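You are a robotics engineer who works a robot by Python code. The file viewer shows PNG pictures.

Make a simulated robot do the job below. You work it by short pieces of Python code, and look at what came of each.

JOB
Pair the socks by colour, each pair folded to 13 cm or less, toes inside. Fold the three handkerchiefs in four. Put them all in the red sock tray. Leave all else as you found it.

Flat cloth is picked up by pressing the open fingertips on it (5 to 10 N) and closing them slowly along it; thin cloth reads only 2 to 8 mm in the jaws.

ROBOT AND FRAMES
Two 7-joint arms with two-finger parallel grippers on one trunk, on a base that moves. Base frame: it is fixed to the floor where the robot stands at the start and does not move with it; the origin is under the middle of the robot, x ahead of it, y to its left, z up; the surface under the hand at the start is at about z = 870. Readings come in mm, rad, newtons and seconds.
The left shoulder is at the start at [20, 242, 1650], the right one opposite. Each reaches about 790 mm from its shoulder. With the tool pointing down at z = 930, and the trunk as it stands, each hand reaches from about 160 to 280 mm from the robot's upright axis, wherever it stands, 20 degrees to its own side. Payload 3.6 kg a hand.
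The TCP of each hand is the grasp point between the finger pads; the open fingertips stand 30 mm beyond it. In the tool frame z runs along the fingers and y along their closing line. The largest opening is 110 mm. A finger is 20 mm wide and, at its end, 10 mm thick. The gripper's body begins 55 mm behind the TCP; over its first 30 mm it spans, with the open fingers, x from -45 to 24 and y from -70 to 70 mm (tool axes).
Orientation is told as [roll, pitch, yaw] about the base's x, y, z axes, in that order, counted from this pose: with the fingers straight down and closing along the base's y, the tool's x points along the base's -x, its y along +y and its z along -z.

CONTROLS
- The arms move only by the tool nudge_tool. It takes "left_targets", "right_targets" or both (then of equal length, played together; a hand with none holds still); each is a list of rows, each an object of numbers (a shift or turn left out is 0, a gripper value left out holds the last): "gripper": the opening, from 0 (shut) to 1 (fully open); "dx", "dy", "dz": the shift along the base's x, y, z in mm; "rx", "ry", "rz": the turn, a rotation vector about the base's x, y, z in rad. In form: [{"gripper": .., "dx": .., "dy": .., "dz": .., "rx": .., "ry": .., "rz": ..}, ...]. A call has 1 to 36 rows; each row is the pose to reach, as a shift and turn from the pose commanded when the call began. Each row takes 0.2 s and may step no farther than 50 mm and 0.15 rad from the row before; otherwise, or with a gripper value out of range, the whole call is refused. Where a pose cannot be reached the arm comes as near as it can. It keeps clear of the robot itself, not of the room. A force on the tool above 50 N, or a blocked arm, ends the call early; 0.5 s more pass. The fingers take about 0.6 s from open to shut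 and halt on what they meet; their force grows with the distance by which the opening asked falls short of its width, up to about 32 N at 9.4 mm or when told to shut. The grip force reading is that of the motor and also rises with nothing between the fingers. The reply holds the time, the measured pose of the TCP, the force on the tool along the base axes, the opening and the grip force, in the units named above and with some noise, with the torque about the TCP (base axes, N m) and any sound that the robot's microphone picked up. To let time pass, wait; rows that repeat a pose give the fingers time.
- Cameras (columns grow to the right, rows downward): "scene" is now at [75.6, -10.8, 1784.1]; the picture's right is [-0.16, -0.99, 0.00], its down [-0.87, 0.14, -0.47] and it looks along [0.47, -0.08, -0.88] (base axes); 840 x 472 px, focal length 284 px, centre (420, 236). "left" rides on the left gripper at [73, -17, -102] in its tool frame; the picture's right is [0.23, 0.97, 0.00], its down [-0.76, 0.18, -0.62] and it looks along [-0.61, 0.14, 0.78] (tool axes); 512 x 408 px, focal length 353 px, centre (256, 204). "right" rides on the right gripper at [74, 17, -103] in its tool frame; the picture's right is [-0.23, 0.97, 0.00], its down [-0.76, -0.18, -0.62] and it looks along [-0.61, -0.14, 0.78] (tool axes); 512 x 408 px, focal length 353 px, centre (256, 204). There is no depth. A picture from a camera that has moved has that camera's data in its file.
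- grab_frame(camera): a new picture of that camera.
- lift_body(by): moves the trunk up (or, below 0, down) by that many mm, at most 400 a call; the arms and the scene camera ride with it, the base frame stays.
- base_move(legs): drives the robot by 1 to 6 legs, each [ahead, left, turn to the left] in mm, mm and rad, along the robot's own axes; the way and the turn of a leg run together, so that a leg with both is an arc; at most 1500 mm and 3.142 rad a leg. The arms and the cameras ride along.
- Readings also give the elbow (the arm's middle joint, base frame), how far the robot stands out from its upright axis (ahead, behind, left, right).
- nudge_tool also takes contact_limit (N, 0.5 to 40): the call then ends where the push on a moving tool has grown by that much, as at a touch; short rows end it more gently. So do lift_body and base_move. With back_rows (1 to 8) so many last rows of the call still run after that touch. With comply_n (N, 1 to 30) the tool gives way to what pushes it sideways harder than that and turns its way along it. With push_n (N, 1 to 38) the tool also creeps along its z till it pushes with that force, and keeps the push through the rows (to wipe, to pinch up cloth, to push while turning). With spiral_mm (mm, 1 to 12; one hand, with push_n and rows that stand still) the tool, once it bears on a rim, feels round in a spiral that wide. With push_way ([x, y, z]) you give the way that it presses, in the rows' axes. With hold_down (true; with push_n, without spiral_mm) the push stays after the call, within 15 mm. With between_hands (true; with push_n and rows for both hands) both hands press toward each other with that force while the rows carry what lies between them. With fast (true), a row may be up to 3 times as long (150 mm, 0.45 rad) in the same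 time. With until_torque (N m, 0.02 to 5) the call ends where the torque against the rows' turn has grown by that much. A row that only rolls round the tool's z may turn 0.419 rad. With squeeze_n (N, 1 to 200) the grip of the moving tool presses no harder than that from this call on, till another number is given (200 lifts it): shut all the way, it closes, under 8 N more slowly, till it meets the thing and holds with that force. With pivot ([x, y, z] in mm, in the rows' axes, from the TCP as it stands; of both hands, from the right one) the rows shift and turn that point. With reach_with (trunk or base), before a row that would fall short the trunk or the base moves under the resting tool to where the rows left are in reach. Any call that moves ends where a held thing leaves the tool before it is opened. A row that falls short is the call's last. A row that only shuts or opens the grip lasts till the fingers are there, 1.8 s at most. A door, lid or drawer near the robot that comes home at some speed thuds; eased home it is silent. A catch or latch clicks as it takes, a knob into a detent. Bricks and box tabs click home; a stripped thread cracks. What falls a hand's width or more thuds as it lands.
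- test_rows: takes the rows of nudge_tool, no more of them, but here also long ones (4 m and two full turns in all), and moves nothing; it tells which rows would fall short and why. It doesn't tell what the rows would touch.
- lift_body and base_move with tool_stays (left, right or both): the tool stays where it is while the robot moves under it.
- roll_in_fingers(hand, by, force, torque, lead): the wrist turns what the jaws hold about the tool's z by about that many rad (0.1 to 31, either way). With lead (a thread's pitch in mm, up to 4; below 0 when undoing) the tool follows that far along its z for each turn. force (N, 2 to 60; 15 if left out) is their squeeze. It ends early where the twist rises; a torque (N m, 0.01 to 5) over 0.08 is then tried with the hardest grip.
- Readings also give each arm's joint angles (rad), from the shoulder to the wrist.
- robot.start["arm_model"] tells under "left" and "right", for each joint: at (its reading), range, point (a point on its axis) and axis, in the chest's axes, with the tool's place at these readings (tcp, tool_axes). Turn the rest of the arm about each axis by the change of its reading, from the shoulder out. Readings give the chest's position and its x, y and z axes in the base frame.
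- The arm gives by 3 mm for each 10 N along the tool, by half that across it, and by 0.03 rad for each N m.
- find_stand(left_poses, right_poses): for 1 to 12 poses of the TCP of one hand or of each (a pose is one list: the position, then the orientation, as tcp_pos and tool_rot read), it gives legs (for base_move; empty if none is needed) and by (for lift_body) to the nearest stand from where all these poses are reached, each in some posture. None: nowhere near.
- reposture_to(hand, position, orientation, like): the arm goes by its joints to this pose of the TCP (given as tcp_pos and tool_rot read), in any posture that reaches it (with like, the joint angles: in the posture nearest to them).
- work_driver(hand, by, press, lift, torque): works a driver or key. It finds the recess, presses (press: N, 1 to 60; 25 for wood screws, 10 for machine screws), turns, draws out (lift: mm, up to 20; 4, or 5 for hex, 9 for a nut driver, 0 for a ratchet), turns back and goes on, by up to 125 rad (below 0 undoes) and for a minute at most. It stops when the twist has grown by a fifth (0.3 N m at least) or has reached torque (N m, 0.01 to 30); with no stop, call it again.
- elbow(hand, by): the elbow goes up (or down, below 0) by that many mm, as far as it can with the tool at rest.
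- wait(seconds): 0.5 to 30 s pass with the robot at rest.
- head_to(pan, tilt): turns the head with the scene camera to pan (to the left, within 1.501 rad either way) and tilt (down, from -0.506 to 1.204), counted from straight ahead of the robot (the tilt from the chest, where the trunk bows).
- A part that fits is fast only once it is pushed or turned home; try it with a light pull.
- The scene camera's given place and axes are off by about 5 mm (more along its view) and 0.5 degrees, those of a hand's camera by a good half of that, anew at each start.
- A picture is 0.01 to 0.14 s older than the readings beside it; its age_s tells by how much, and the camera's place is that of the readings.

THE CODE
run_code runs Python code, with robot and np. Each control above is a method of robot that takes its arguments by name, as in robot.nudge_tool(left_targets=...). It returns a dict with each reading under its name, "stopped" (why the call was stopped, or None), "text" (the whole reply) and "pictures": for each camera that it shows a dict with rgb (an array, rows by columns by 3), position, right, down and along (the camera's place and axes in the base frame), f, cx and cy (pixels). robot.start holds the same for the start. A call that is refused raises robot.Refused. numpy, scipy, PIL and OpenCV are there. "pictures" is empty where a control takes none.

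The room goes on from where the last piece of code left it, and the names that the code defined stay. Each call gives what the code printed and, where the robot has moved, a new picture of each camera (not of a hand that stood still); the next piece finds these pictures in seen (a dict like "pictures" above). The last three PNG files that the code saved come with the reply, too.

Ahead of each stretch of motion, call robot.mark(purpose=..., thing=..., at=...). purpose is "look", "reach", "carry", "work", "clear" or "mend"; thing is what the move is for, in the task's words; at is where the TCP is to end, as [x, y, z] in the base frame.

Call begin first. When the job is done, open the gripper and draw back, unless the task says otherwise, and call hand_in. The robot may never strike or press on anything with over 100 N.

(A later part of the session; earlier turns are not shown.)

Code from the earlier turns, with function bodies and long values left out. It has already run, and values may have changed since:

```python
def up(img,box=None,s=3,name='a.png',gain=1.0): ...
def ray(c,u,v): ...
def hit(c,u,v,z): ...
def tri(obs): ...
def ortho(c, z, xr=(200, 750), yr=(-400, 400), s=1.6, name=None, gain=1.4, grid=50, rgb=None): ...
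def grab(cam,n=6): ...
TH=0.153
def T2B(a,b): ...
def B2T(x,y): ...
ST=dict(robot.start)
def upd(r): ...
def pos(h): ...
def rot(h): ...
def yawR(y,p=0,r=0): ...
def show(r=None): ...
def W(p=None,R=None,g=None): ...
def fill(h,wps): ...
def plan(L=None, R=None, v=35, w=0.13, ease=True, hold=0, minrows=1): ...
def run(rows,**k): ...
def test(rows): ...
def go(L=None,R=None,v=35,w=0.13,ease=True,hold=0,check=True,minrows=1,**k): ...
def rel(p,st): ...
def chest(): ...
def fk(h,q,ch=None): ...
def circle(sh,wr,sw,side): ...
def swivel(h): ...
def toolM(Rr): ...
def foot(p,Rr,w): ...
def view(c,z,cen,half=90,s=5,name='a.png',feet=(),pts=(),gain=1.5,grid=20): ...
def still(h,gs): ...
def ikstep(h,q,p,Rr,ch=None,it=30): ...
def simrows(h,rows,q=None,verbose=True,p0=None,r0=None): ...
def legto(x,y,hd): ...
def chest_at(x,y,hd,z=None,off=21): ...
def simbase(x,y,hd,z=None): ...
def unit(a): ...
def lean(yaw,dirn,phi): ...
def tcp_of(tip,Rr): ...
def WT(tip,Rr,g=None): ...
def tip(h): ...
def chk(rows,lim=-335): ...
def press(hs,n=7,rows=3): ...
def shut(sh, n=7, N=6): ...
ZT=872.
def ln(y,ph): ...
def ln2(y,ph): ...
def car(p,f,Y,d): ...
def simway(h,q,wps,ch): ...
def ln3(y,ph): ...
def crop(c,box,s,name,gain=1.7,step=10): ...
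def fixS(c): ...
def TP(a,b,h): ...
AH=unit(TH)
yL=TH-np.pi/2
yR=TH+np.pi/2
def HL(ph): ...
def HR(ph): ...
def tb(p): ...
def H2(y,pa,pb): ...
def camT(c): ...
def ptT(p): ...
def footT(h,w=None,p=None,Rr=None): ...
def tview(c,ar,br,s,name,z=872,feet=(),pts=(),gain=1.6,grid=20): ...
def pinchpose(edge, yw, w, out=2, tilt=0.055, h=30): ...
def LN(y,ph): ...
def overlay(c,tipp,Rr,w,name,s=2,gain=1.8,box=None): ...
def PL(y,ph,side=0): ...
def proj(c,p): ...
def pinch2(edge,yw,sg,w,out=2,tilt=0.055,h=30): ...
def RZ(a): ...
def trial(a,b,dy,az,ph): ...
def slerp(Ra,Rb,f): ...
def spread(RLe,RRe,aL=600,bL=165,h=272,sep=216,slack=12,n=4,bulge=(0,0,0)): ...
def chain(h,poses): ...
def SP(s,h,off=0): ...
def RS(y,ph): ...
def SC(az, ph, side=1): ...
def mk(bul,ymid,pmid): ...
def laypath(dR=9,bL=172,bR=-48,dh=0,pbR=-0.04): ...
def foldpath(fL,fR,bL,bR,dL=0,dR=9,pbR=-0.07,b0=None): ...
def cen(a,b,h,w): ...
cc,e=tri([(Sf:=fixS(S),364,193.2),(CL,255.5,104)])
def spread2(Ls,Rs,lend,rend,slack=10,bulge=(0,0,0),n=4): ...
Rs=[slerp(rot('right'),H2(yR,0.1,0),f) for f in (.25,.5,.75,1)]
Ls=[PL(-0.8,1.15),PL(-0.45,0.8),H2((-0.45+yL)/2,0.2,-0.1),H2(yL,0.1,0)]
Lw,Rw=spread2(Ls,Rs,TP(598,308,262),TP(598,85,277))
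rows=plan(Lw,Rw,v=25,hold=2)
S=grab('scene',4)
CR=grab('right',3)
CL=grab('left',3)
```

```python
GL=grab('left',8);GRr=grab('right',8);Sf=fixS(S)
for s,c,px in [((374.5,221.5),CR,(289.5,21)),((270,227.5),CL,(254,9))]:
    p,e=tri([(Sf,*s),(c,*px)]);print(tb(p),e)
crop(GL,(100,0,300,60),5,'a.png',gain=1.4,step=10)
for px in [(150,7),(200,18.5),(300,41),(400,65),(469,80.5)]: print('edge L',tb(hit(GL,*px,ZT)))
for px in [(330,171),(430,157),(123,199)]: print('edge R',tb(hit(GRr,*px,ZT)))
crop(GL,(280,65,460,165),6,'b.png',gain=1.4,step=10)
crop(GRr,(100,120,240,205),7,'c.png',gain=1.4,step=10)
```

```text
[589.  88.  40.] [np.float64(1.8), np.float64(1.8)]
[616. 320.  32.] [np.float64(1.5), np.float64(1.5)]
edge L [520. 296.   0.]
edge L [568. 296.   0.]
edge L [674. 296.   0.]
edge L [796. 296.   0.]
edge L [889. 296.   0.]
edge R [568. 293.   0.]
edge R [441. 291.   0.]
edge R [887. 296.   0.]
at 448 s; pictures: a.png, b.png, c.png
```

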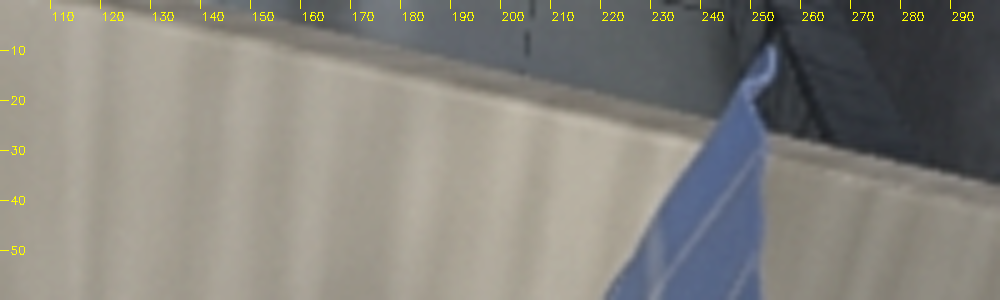

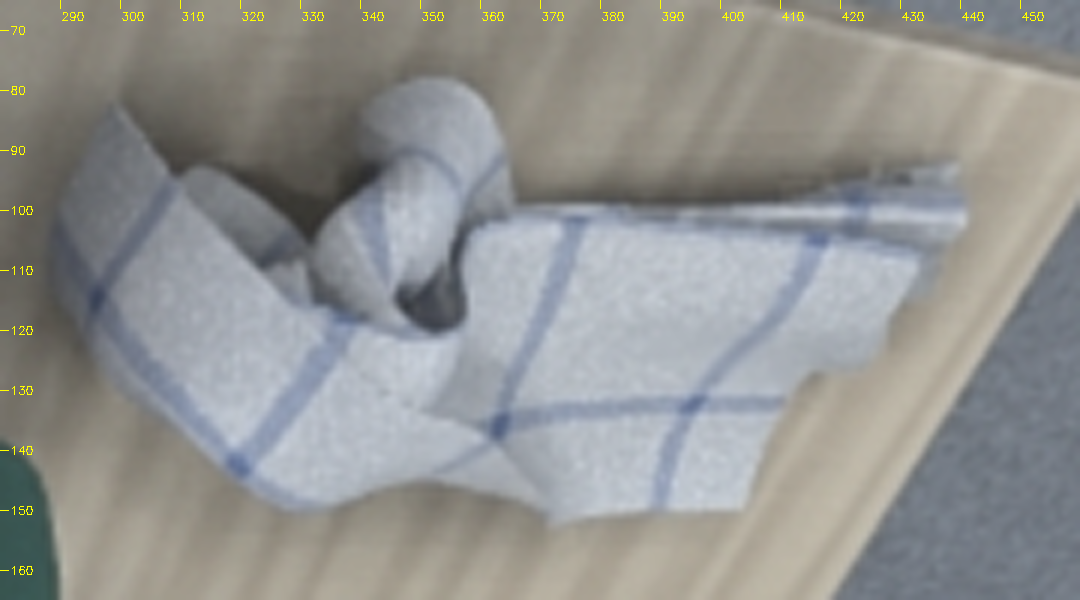

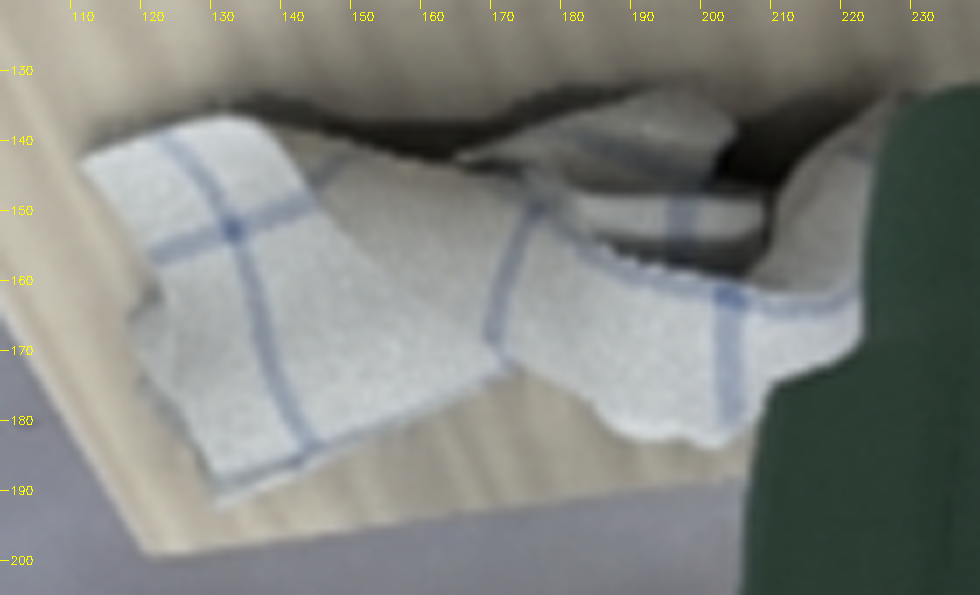

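```python
Lw,Rw=laypath(dR=16,bL=305,bR=80,pbR=0)
rows=plan(Lw,Rw,v=18,hold=1);assert chk(rows);simrows('left',rows)
robot.mark(purpose='mend',thing='blue handkerchief: lay it flat',at=[float(x) for x in Lw[-1][0]])
r=run(rows);show()
S=grab('scene',5);CR=grab('right',3);CL=grab('left',3)
tview(fixS(S),(400,700),(0,380),2.6,'a.png',gain=1.8)
up(CL['rgb'],None,2,'b.png',1.5);up(CR['rgb'],None,2,'c.png',1.5)
```

```text
right pred elbow end [ 522. -107. 1287.] min b -206 max err 0.0 q [ 1.55  0.06 -1.89  2.    1.72 -1.63  0.92]
left pred elbow end [ 233.  610. 1261.] min b 525 max err 0.0 q [ 1.22  1.18 -1.67  2.42  1.45 -1.61  0.23]
t=451.9 stopped=None
left p=[400.4, 369.6, 1005.5] r=[0.143, 0.0, -1.421] F=[-0.2, -0.2, 0.3] w=1.8 g=32.0 elb=[233.0, 610.0, 1259.9]
right p=[425.6, 146.7, 1018.1] r=[-0.138, -0.005, 1.726] F=[-0.7, -0.4, -0.3] w=1.6 g=32.2 elb=[522.1, -107.9, 1286.1]
base [142.9, 71.0, 0.144] out [420.0, 300.0, 580.0, 300.0] chest [160.5, 73.8, 1322.3]
at 452 s; pictures: scene, right, left, a.png, b.png, c.png
```

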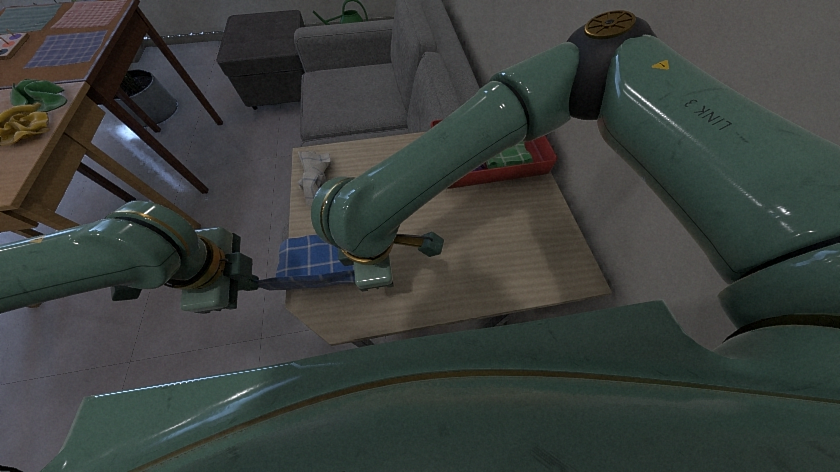

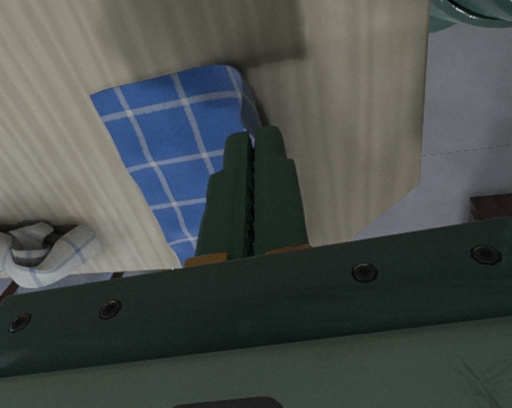

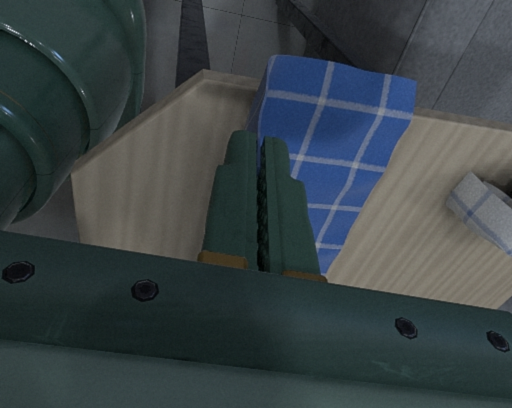

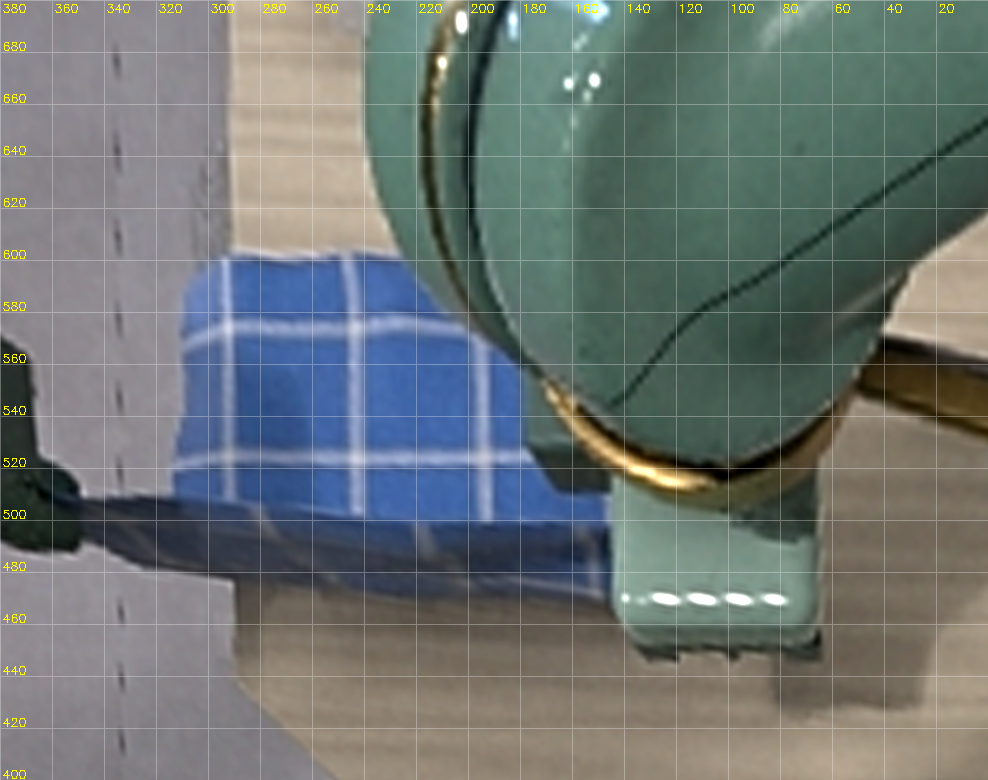

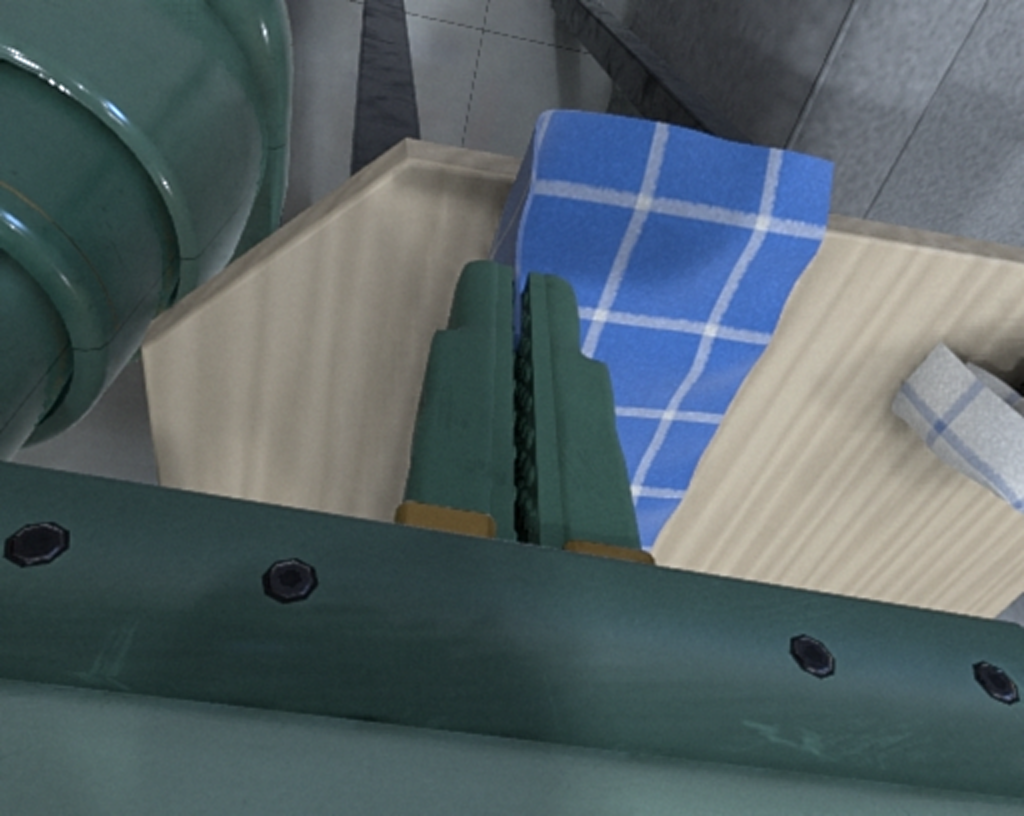

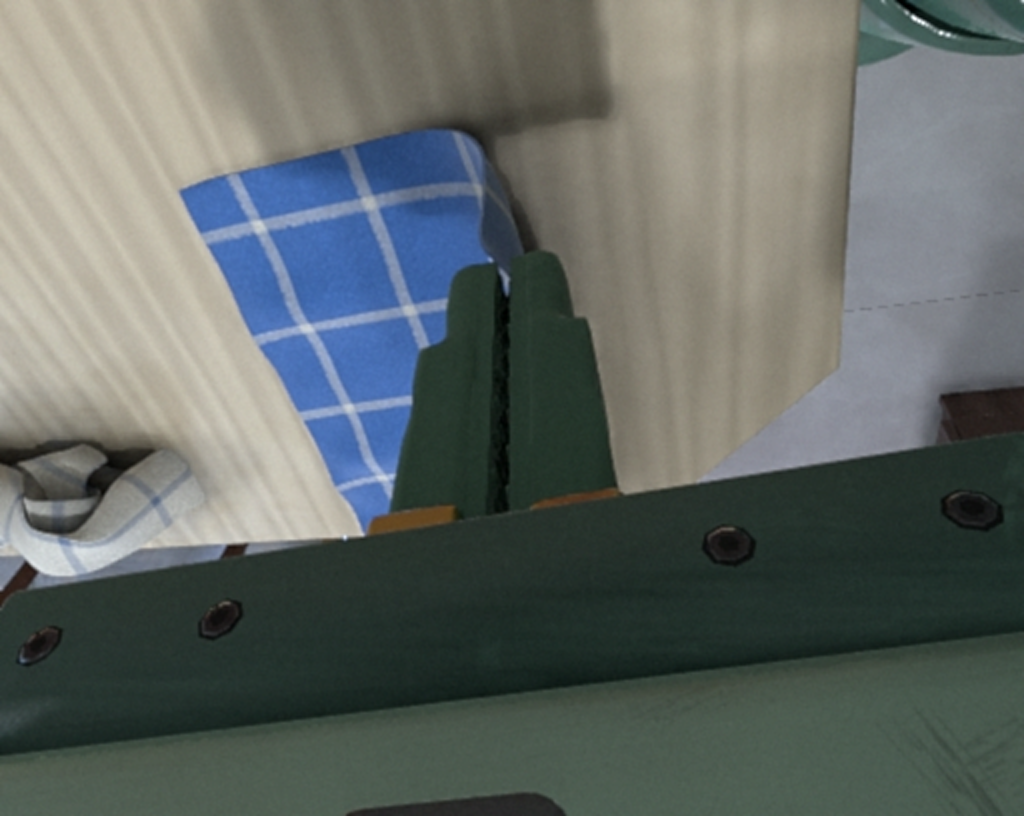

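```python
for px in [(412.5,117.5),(381,111),(322.5,101),(356.5,164.5),(207,84),(450,121)]: print('L',tb(hit(CL,*px,ZT+2)))
for px in [(89.5,95),(130,114),(184,101),(153.5,164)]: print('R',tb(hit(CR,*px,ZT+2)))
Sf=fixS(S)
for l,s in [((416.5,81),(280,242.5)),((388,75),(279.5,250)),((331.5,62),(277.5,268.5))]:
    p,e=tri([(CL,*l),(Sf,*s)]);print(tb(p),e)
crop(S,(265,225,330,295),13,'a.png',gain=1.8,step=5)
print(tb(tip('left')),tb(tip('right')))
```

```text
L [598. 292.   2.]
L [570. 293.   2.]
L [522. 293.   2.]
L [571. 245.   2.]
L [440. 291.   2.]
L [631. 295.   2.]
R [596.  81.   2.]
R [571. 101.   2.]
R [523.  98.   2.]
R [572. 149.   2.]
[600. 315. -13.] [np.float64(2.4), np.float64(2.4)]
[577. 315. -14.] [np.float64(4.6), np.float64(4.6)]
[530. 316. -11.] [np.float64(4.8), np.float64(4.8)]
[456. 304. 104.] [447.  80. 116.]
at 452 s; pictures: a.png
```

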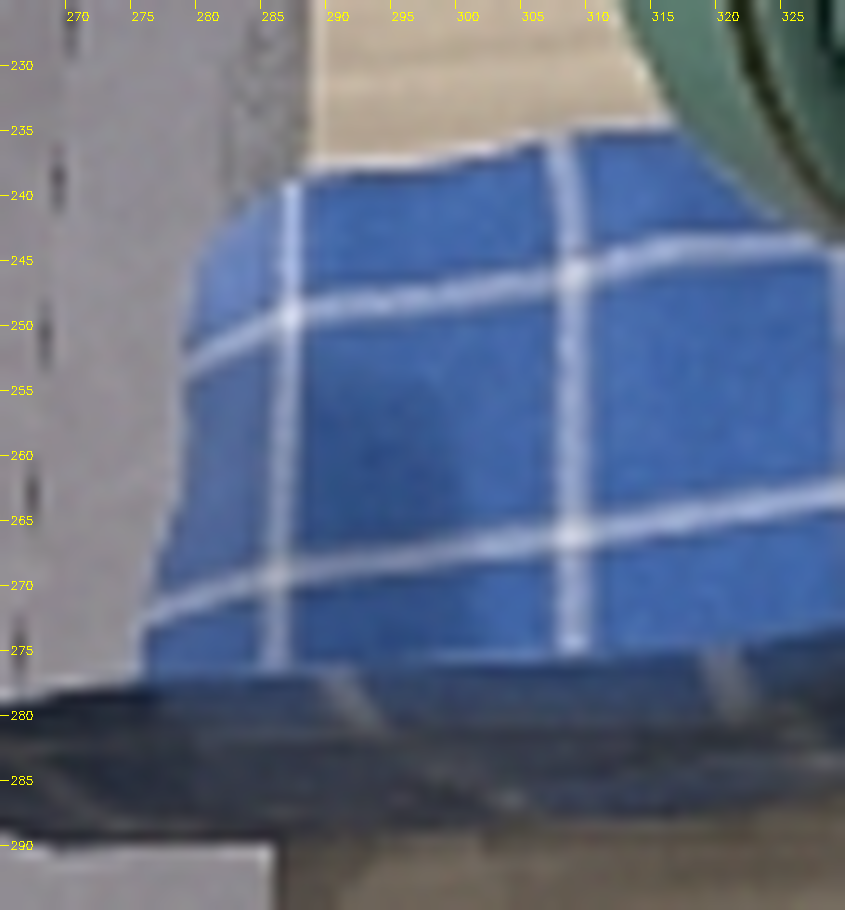

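```python
Lw,Rw=foldpath(598,597,309,80,dL=-1,dR=15,pbR=0)
rows=plan(Lw,Rw,v=16,hold=1);print(len(rows['left_targets']));assert chk(rows)
robot.mark(purpose='work',thing='blue handkerchief: first fold',at=[float(x) for x in Rw[-1][0]])
r=run(rows);show()
S=grab('scene',5);CR=grab('right',3);CL=grab('left',3)
tview(fixS(S),(400,700),(0,380),2.6,'a.png',gain=1.8)
up(CL['rgb'],None,2,'b.png',1.5);up(CR['rgb'],None,2,'c.png',1.5)
```

```text
15
right pred elbow end [ 480.  -48. 1198.] min b -200 max err 0.0 q [ 1.22 -0.15 -1.7   0.73  2.06 -1.67 -0.18]
t=455.4 stopped=None
left p=[532.0, 394.4, 913.2] r=[-0.26, -0.002, -1.417] F=[0.2, -2.4, 0.3] w=1.8 g=31.8 elb=[347.0, 528.1, 1214.0]
right p=[581.0, 171.1, 912.8] r=[0.26, -0.005, 1.719] F=[-1.1, 1.9, 0.0] w=1.6 g=32.1 elb=[480.0, -50.1, 1197.9]
base [142.9, 71.0, 0.144] out [560.0, 300.0, 490.0, 300.0] chest [160.5, 74.0, 1322.2]
at 455 s; pictures: scene, right, left, a.png, b.png, c.png
```

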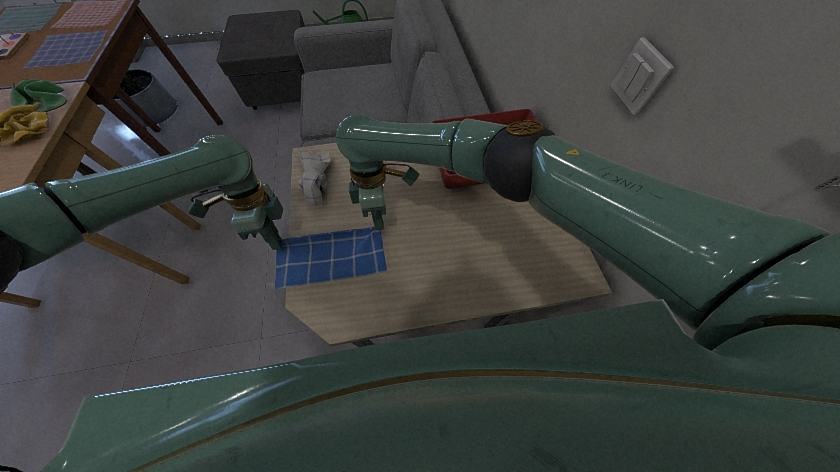

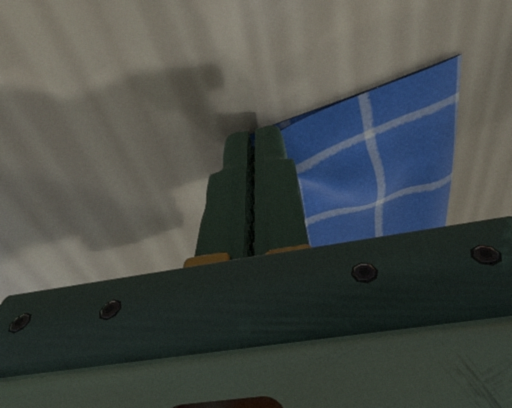

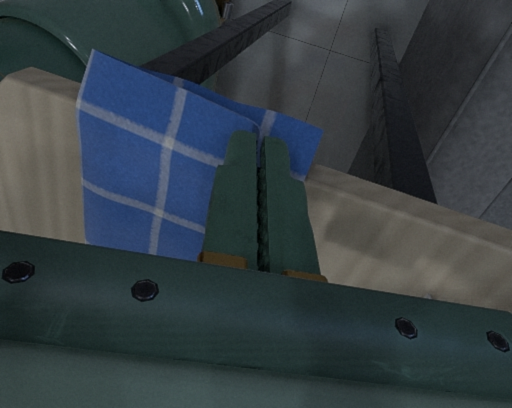

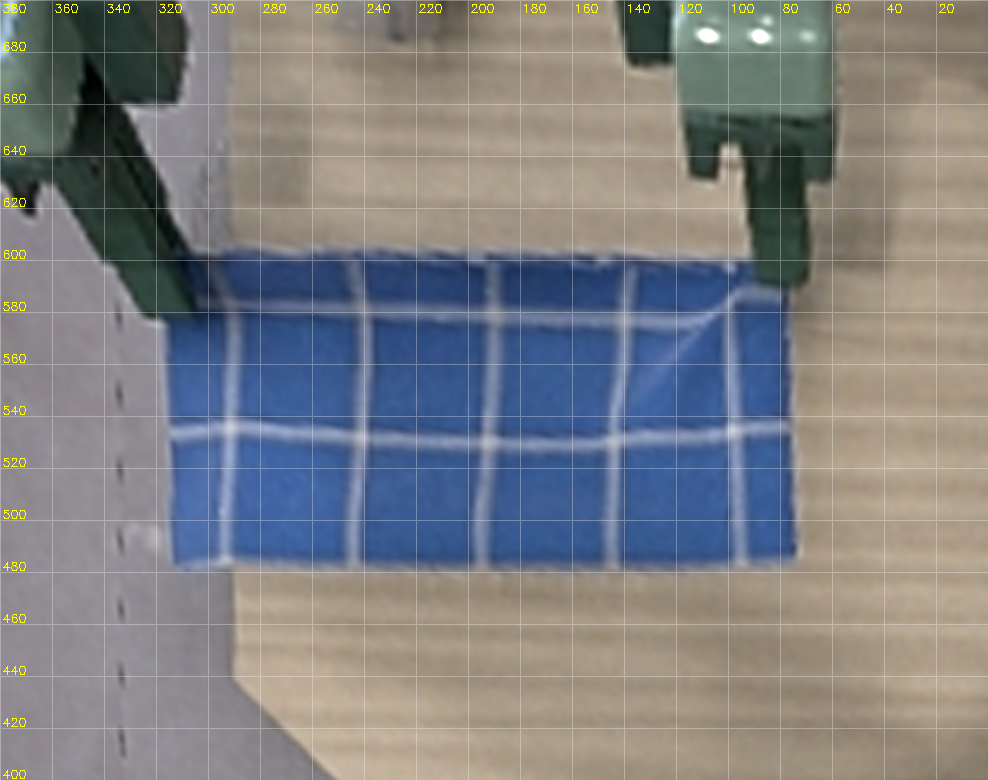

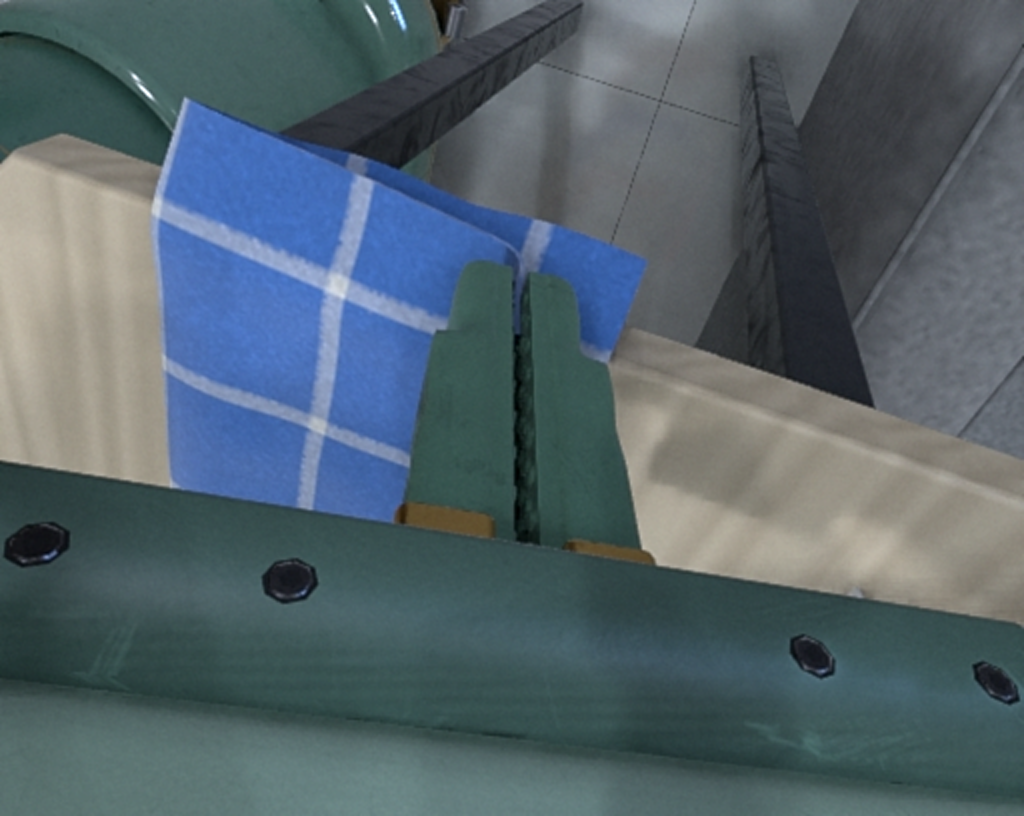

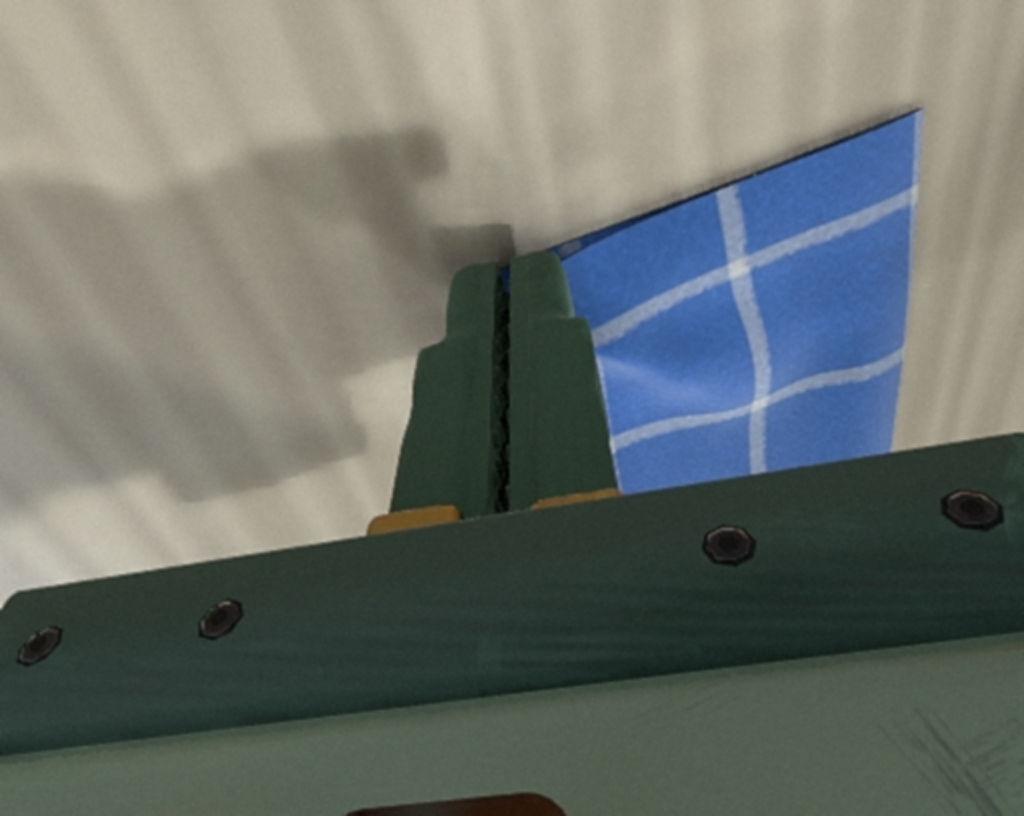

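```python
print(tb(tip('left')),tb(tip('right')))
RG=LN(TH,1.2);zg=toolM(RG)[:,2]
tG=TP(540,299,-1)
Ll=[WT(TP(579,308,12),H2(yL,-.26,0),14),WT(TP(596,308,13),H2(yL,-.26,0),26),WT(TP(610,314,22),H2(yL,-.22,0),26),WT(TP(606,345,45),H2(yL+0.3,-.1,-.2),30),WT(TP(570,362,35),H2(yL+1.0,0,-.7),36),WT(tG-zg*46,RG,38)]
Rr_=[WT(TP(593,81,12),H2(yR,-.26,0),14),WT(TP(606,81,13),H2(yR,-.26,0),24),WT(TP(617,78,22),H2(yR,-.22,0),26),WT(TP(620,50,55),H2(yR,-.1,0),28),WT(TP(612,-10,85),H2(yR,0,0),34),WT(TP(600,-75,95),H2(yR,0.05,0.0),40)]
chain('left',Ll+[WT(tG,RG),WT(TP(540,267,62),LN(TH,.65)),WT(TP(540,200,98),LN(TH,.05)),WT(TP(540,100,13),LN(TH,-.5))]);chain('right',Rr_)
rows=plan(Ll,Rr_,v=[2,9,12,25,30,25],w=0.14,ease=False,hold=1);print(len(rows['left_targets']),chk(rows))
```

```text
[578. 309.  12.] [593.  81.  12.]
left [587. 308.  41.] [ 1.2   0.7  -1.64  1.39  1.97 -1.64 -0.37] 0.0 elb [425. 468. 341.]
left [604. 308.  42.] [ 1.21  0.66 -1.63  1.3   1.99 -1.66 -0.42] 0.0 elb [433. 457. 341.]
left [617. 314.  51.] [ 1.22  0.67 -1.62  1.29  1.97 -1.65 -0.43] 0.0 elb [433. 460. 346.]
left [609. 351.  74.] [ 1.19  0.9  -1.53  1.46  1.98 -1.45 -0.35] 0.0 elb [388. 516. 359.]
left [570. 381.  58.] [ 0.93  1.1  -1.4   1.38  2.48 -1.17 -0.37] 0.0 elb [324. 555. 347.]
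left [540. 370.  27.] [ 0.48  0.85 -0.8   0.96  2.86 -1.71 -0.  ] 0.1 elb [301. 509. 255.]
left [540. 327.  10.] [ 0.45  0.79 -0.81  1.02  2.78 -1.57 -0.03] 0.0 elb [300. 497. 241.]
left [540. 285.  86.] [ 0.68  1.06 -1.05  1.78  2.01 -1.16  0.73] 0.0 elb [306. 550. 317.]
left [540. 201. 128.] [ 1.12  0.72 -1.4   1.97  1.76 -1.84  1.8 ] 0.0 elb [416. 472. 331.]
left [540.  86.  39.] [ 1.15 -0.01 -1.77  1.27  1.85 -2.2   2.17] 0.0 elb [466. 257. 303.]
right [601.  81.  41.] [ 1.22 -0.15 -1.69  0.72  2.05 -1.67 -0.18] 0.0 elb [ 466. -119.  326.]
right [614.  81.  42.] [ 1.22 -0.21 -1.68  0.58  2.06 -1.69 -0.27] 0.0 elb [ 462. -101.  328.]
right [624.  78.  51.] [ 1.24 -0.18 -1.68  0.63  2.04 -1.67 -0.24] 0.0 elb [ 467. -110.  334.]
right [623.  50.  85.] [ 1.34  0.05 -1.72  1.09  1.96 -1.6  -0.03] 0.0 elb [ 487. -180.  357.]
right [612. -10. 115.] [ 1.42  0.3  -1.75  1.47  1.86 -1.57  0.1 ] 0.0 elb [ 487. -259.  383.]
right [599. -75. 125.] [ 1.45  0.52 -1.76  1.71  1.78 -1.54  0.11] 0.0 elb [ 467. -325.  393.]
right pred elbow end [ 511. -250. 1265.] min b -325 max err 0.0 q [ 1.45  0.52 -1.77  1.71  1.78 -1.54  0.11]
19 True
at 455 s; pictures: scene
```

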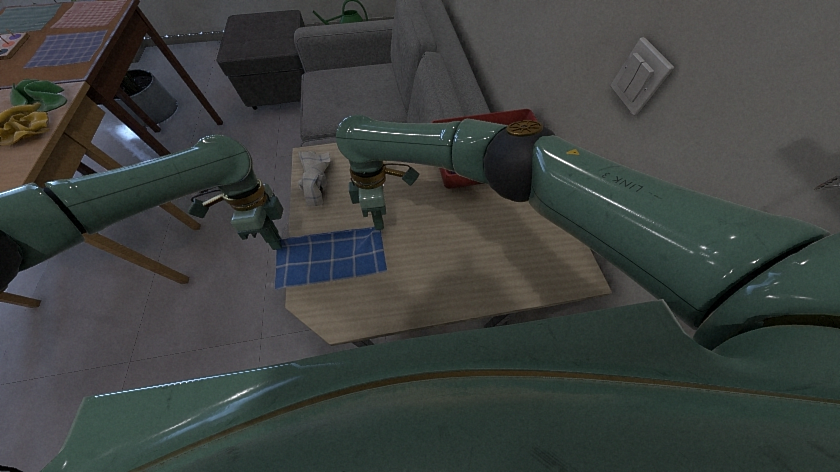

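```python
RG=LN(TH,1.1);zg=toolM(RG)[:,2]
Ll=[WT(TP(579,308,12),H2(yL,-.26,0),14),WT(TP(596,308,13),H2(yL,-.26,0),26),WT(TP(610,314,22),H2(yL,-.22,0),26),WT(TP(606,345,42),H2(yL+0.3,-.1,-.2),30),WT(TP(570,358,28),H2(yL+1.0,0,-.65),36),WT(TP(540,342,0),RG,38)]
Rr_=[WT(TP(593,81,12),H2(yR,-.26,0),14),WT(TP(606,81,13),H2(yR,-.26,0),24),WT(TP(617,78,22),H2(yR,-.22,0),26),WT(TP(628,50,55),H2(yR,-.1,0),28),WT(TP(648,-20,95),H2(yR,0,0),34),WT(TP(662,-95,115),H2(yR,0.1,0.0),40)]
rows=plan(Ll,Rr_,v=[2,9,12,25,30,25],w=0.14,ease=False,hold=1);assert chk(rows)
robot.mark(purpose='reach',thing='blue handkerchief: let go, then its overhanging end',at=[float(x) for x in Ll[-1][0]])
r=run(rows);show()
S=grab('scene',5);CR=grab('right',3);CL=grab('left',4)
tview(fixS(S),(400,700),(0,380),2.6,'a.png',gain=1.8)
overlay(CL,TP(540,299,-1),RG,38,'b.png',gain=1.5)
```

```text
right pred elbow end [ 514. -245. 1272.] min b -320 max err 0.0 q [ 1.46  0.5  -1.7   1.51  1.81 -1.55 -0.07]
t=459.5 stopped=None
left p=[476.5, 448.0, 885.1] r=[-1.103, 0.003, 0.15] F=[-0.7, -0.4, 0.6] w=38.0 g=0.2 elb=[224.0, 561.0, 1142.8]
right p=[666.2, 5.6, 1017.1] r=[-0.101, 0.009, 1.725] F=[-0.7, -0.2, -0.3] w=39.6 g=0.0 elb=[513.1, -245.1, 1270.0]
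base [142.9, 71.0, 0.144] out [560.0, 300.0, 560.0, 440.0] chest [160.4, 74.0, 1321.1]
at 460 s; pictures: scene, right, left, a.png, b.png
```

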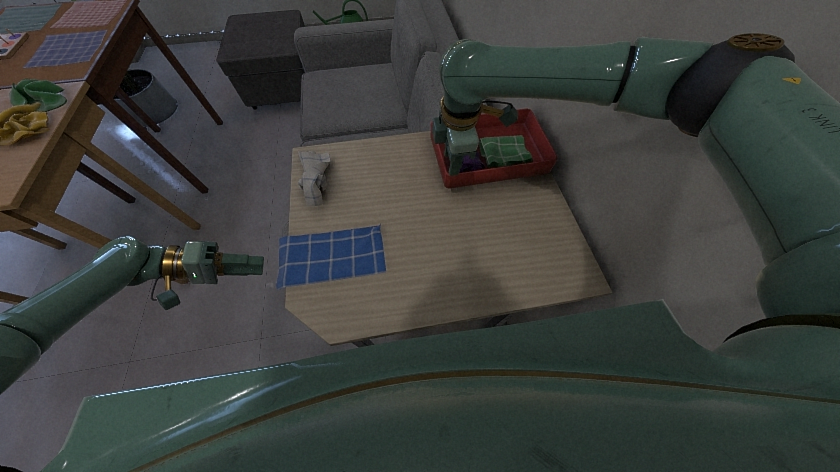

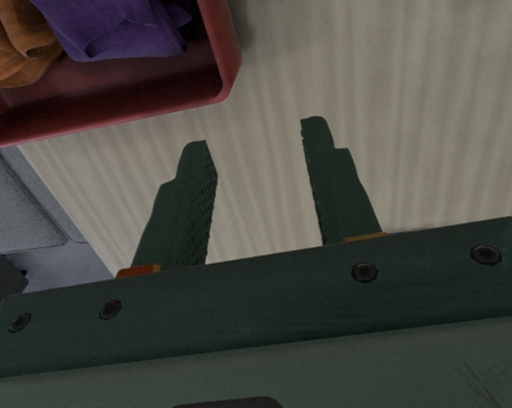

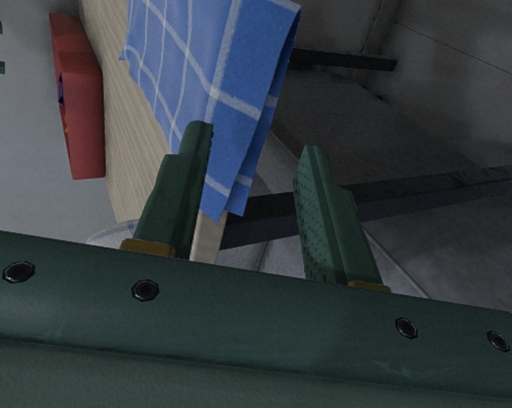

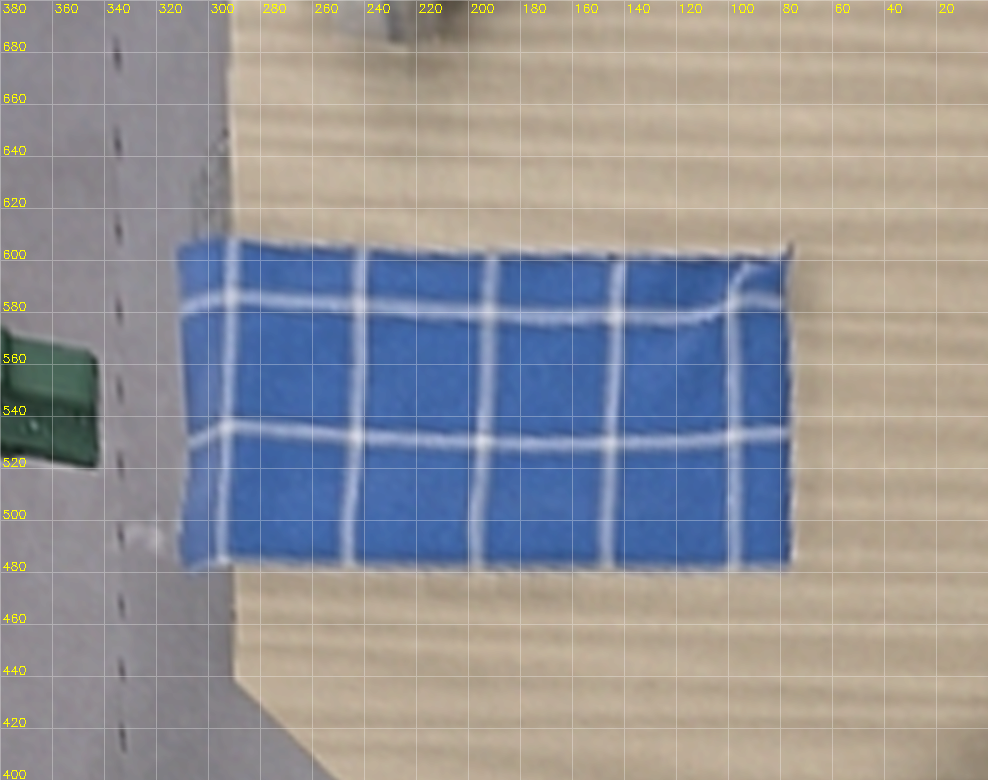

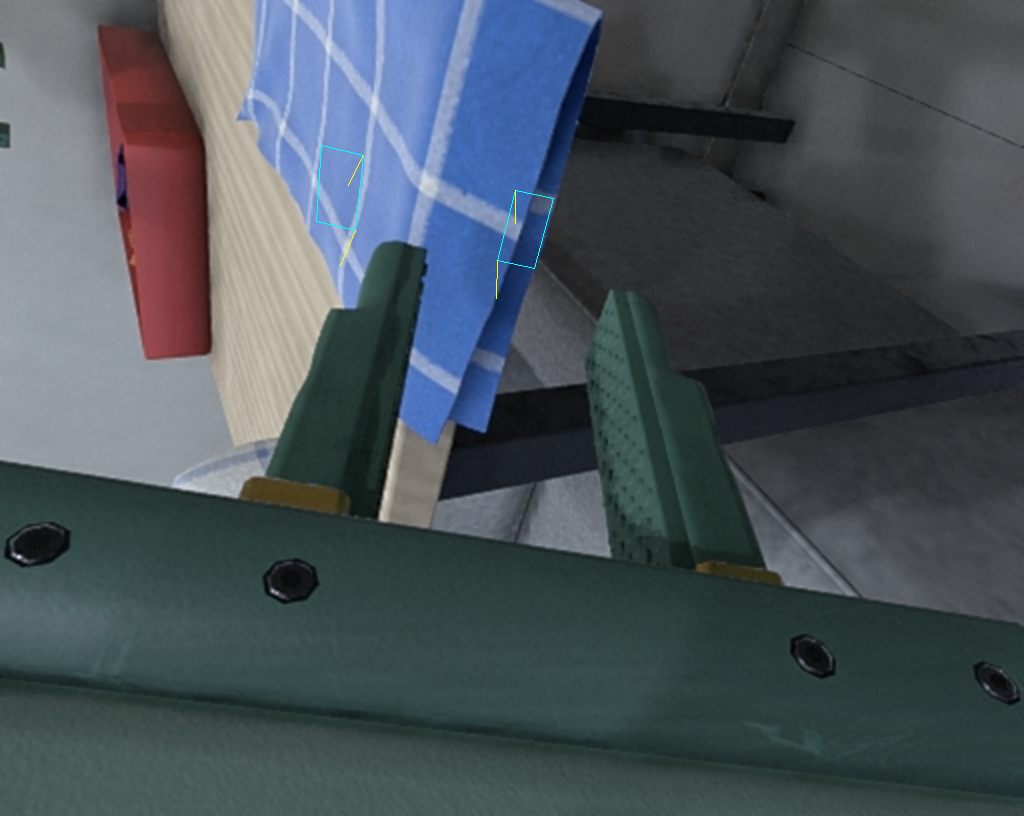

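```python
def hitA(c,u,v,a):
    o,d=ray(c,u,v);return o+d*(a-o@AH)/(d@AH)
Sf=fixS(S)
x0,e=tri([(CL,214,93),(Sf,*proj(Sf,TP(535,293,0)))]);print(tb(x0),e)
a0=x0@AH
for n,px,a in [('top edge',(258,115.5),a0),('bot edge',(276,103),a0-8),('top far',(218,221),a0+70),('bot far',(243,217),a0+62),('tube',(300,7),a0-48),('table top',(192,250),None),('table bot',(218,252),None)]:
    if a: print(n,tb(hitA(CL,*px,a)))
    else: print(n,[tb(hitA(CL,*px,aa)) for aa in (620,640,660)])
crop(CL,(170,0,330,260),4,'a.png',gain=1.6,step=10)
```

```text
[536. 294.  -1.] [np.float64(0.3), np.float64(0.3)]
top edge [536. 318. -14.]
bot edge [528. 321. -21.]
top far [606. 317.  -6.]
bot far [598. 325. -18.]
tube [488. 312. -26.]
table top [array([620., 323.,  10.]), array([640., 306.,   2.]), array([660., 289.,  -6.])]
table bot [array([620., 329.,  -4.]), array([640., 312., -14.]), array([660., 296., -25.])]
at 460 s; pictures: a.png
```

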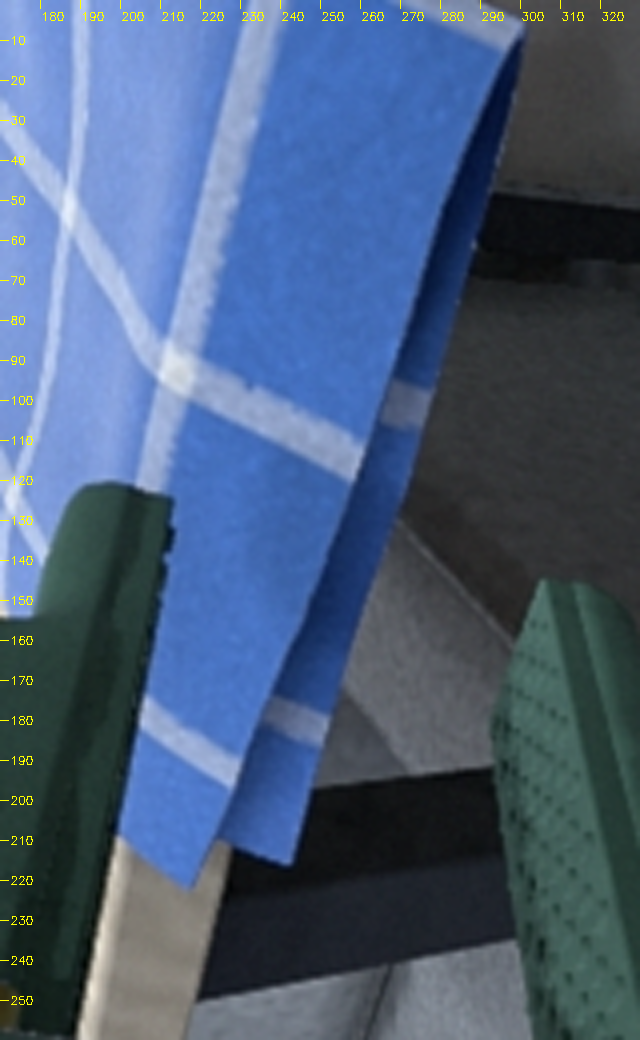

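```python
RG=LN(TH,1.17);yv=toolM(RG)[:,1];yv=yv*np.sign(yv[2])
def cen(a,b,h,w): return TP(a,b,h)+yv*w/2
Lw=[WT(cen(544,330,-32,50),RG,50),WT(cen(544,298,-32,50),RG,50)]
print([tb(w[0]+toolM(RG)[:,2]*30) for w in Lw],tb(cen(544,298,-32,100)))
rows=plan(Lw,None,v=12,ease=False,hold=0);assert chk(rows)
robot.mark(purpose='reach',thing='blue handkerchief overhanging end',at=[float(x) for x in tcp_of(TP(544,302,3),RG)])
r=run(rows);show()
CL=grab('left',4);S=grab('scene',4)
up(CL['rgb'],None,2,'a.png',1.6)
crop(S,(240,225,320,300),12,'b.png',gain=1.8,step=5)
```

```text
[array([544., 320.,  -9.]), array([544., 288.,  -9.])] [544. 278.  14.]
t=461.0 stopped=None
left p=[490.1, 394.0, 875.5] r=[-1.169, 0.0, 0.15] F=[-0.3, -0.1, 0.8] w=49.0 g=0.1 elb=[226.0, 533.9, 1110.9]
right p=[666.0, 5.7, 1016.9] r=[-0.1, 0.01, 1.725] F=[-1.2, -0.4, -0.3] w=39.6 g=0.1 elb=[513.7, -245.1, 1270.0]
base [142.9, 71.0, 0.144] out [560.0, 300.0, 520.0, 440.0] chest [160.2, 73.7, 1321.2]
at 461 s; pictures: scene, left, a.png, b.png
```

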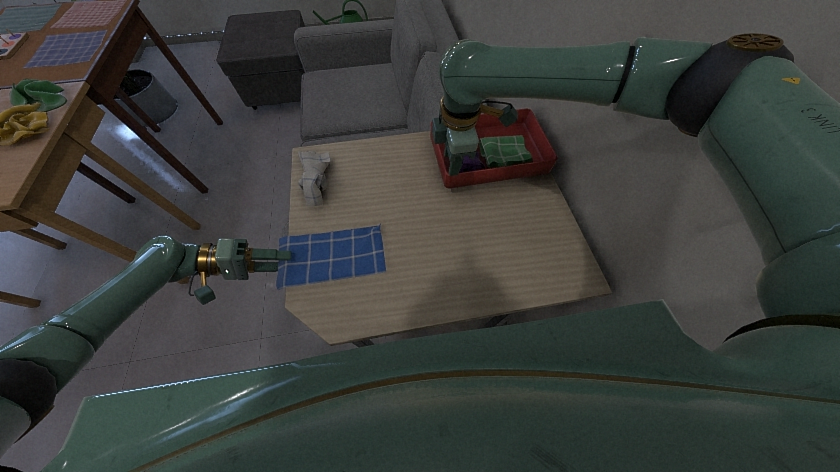

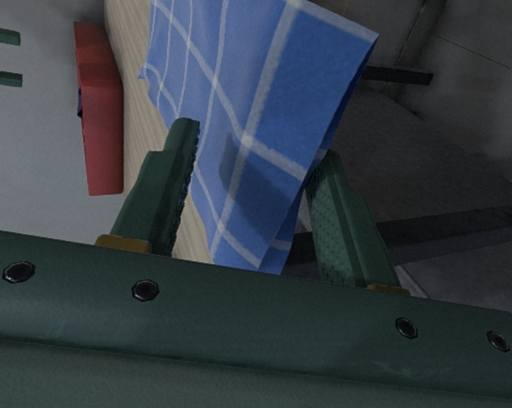

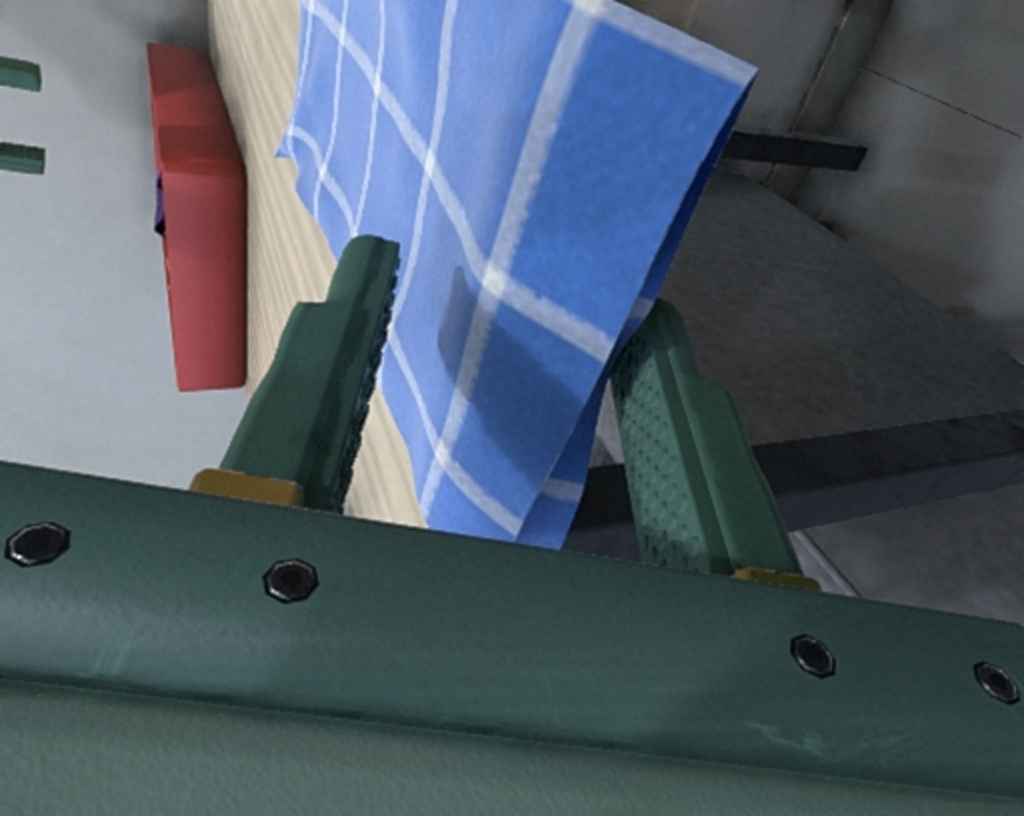

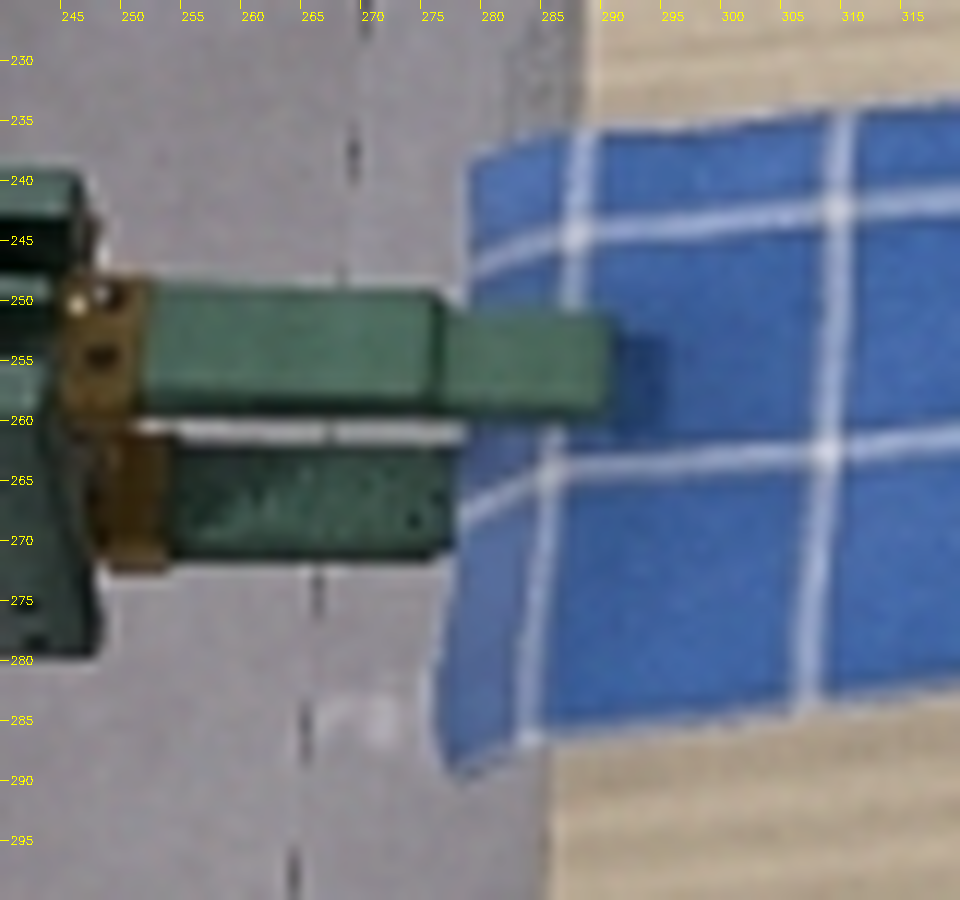

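```python
Lw=[WT(cen(544,299.5,-16,34),RG,34),WT(cen(544,301,-3,18),RG,18),WT(cen(544,301.5,4,0),RG,0)]
r=go(L=Lw,v=[3,2.5,1.2],ease=False,hold=1,squeeze_n=200);show()
CL=grab('left',4);S=grab('scene',4)
up(CL['rgb'],None,2,'a.png',1.6)
crop(S,(240,225,320,300),12,'b.png',gain=1.8,step=5)
```

```text
t=463.6 stopped=None
left p=[487.1, 408.8, 887.2] r=[-1.168, 0.004, 0.154] F=[-0.5, -0.5, 0.8] w=12.2 g=31.0 elb=[213.1, 531.1, 1103.2]
right p=[666.2, 5.7, 1017.1] r=[-0.1, 0.01, 1.725] F=[-0.8, -0.3, -0.4] w=39.6 g=0.0 elb=[513.7, -245.1, 1270.0]
base [142.9, 71.0, 0.144] out [560.0, 300.0, 530.0, 440.0] chest [160.5, 73.7, 1321.0]
at 464 s; pictures: scene, left, a.png, b.png
```

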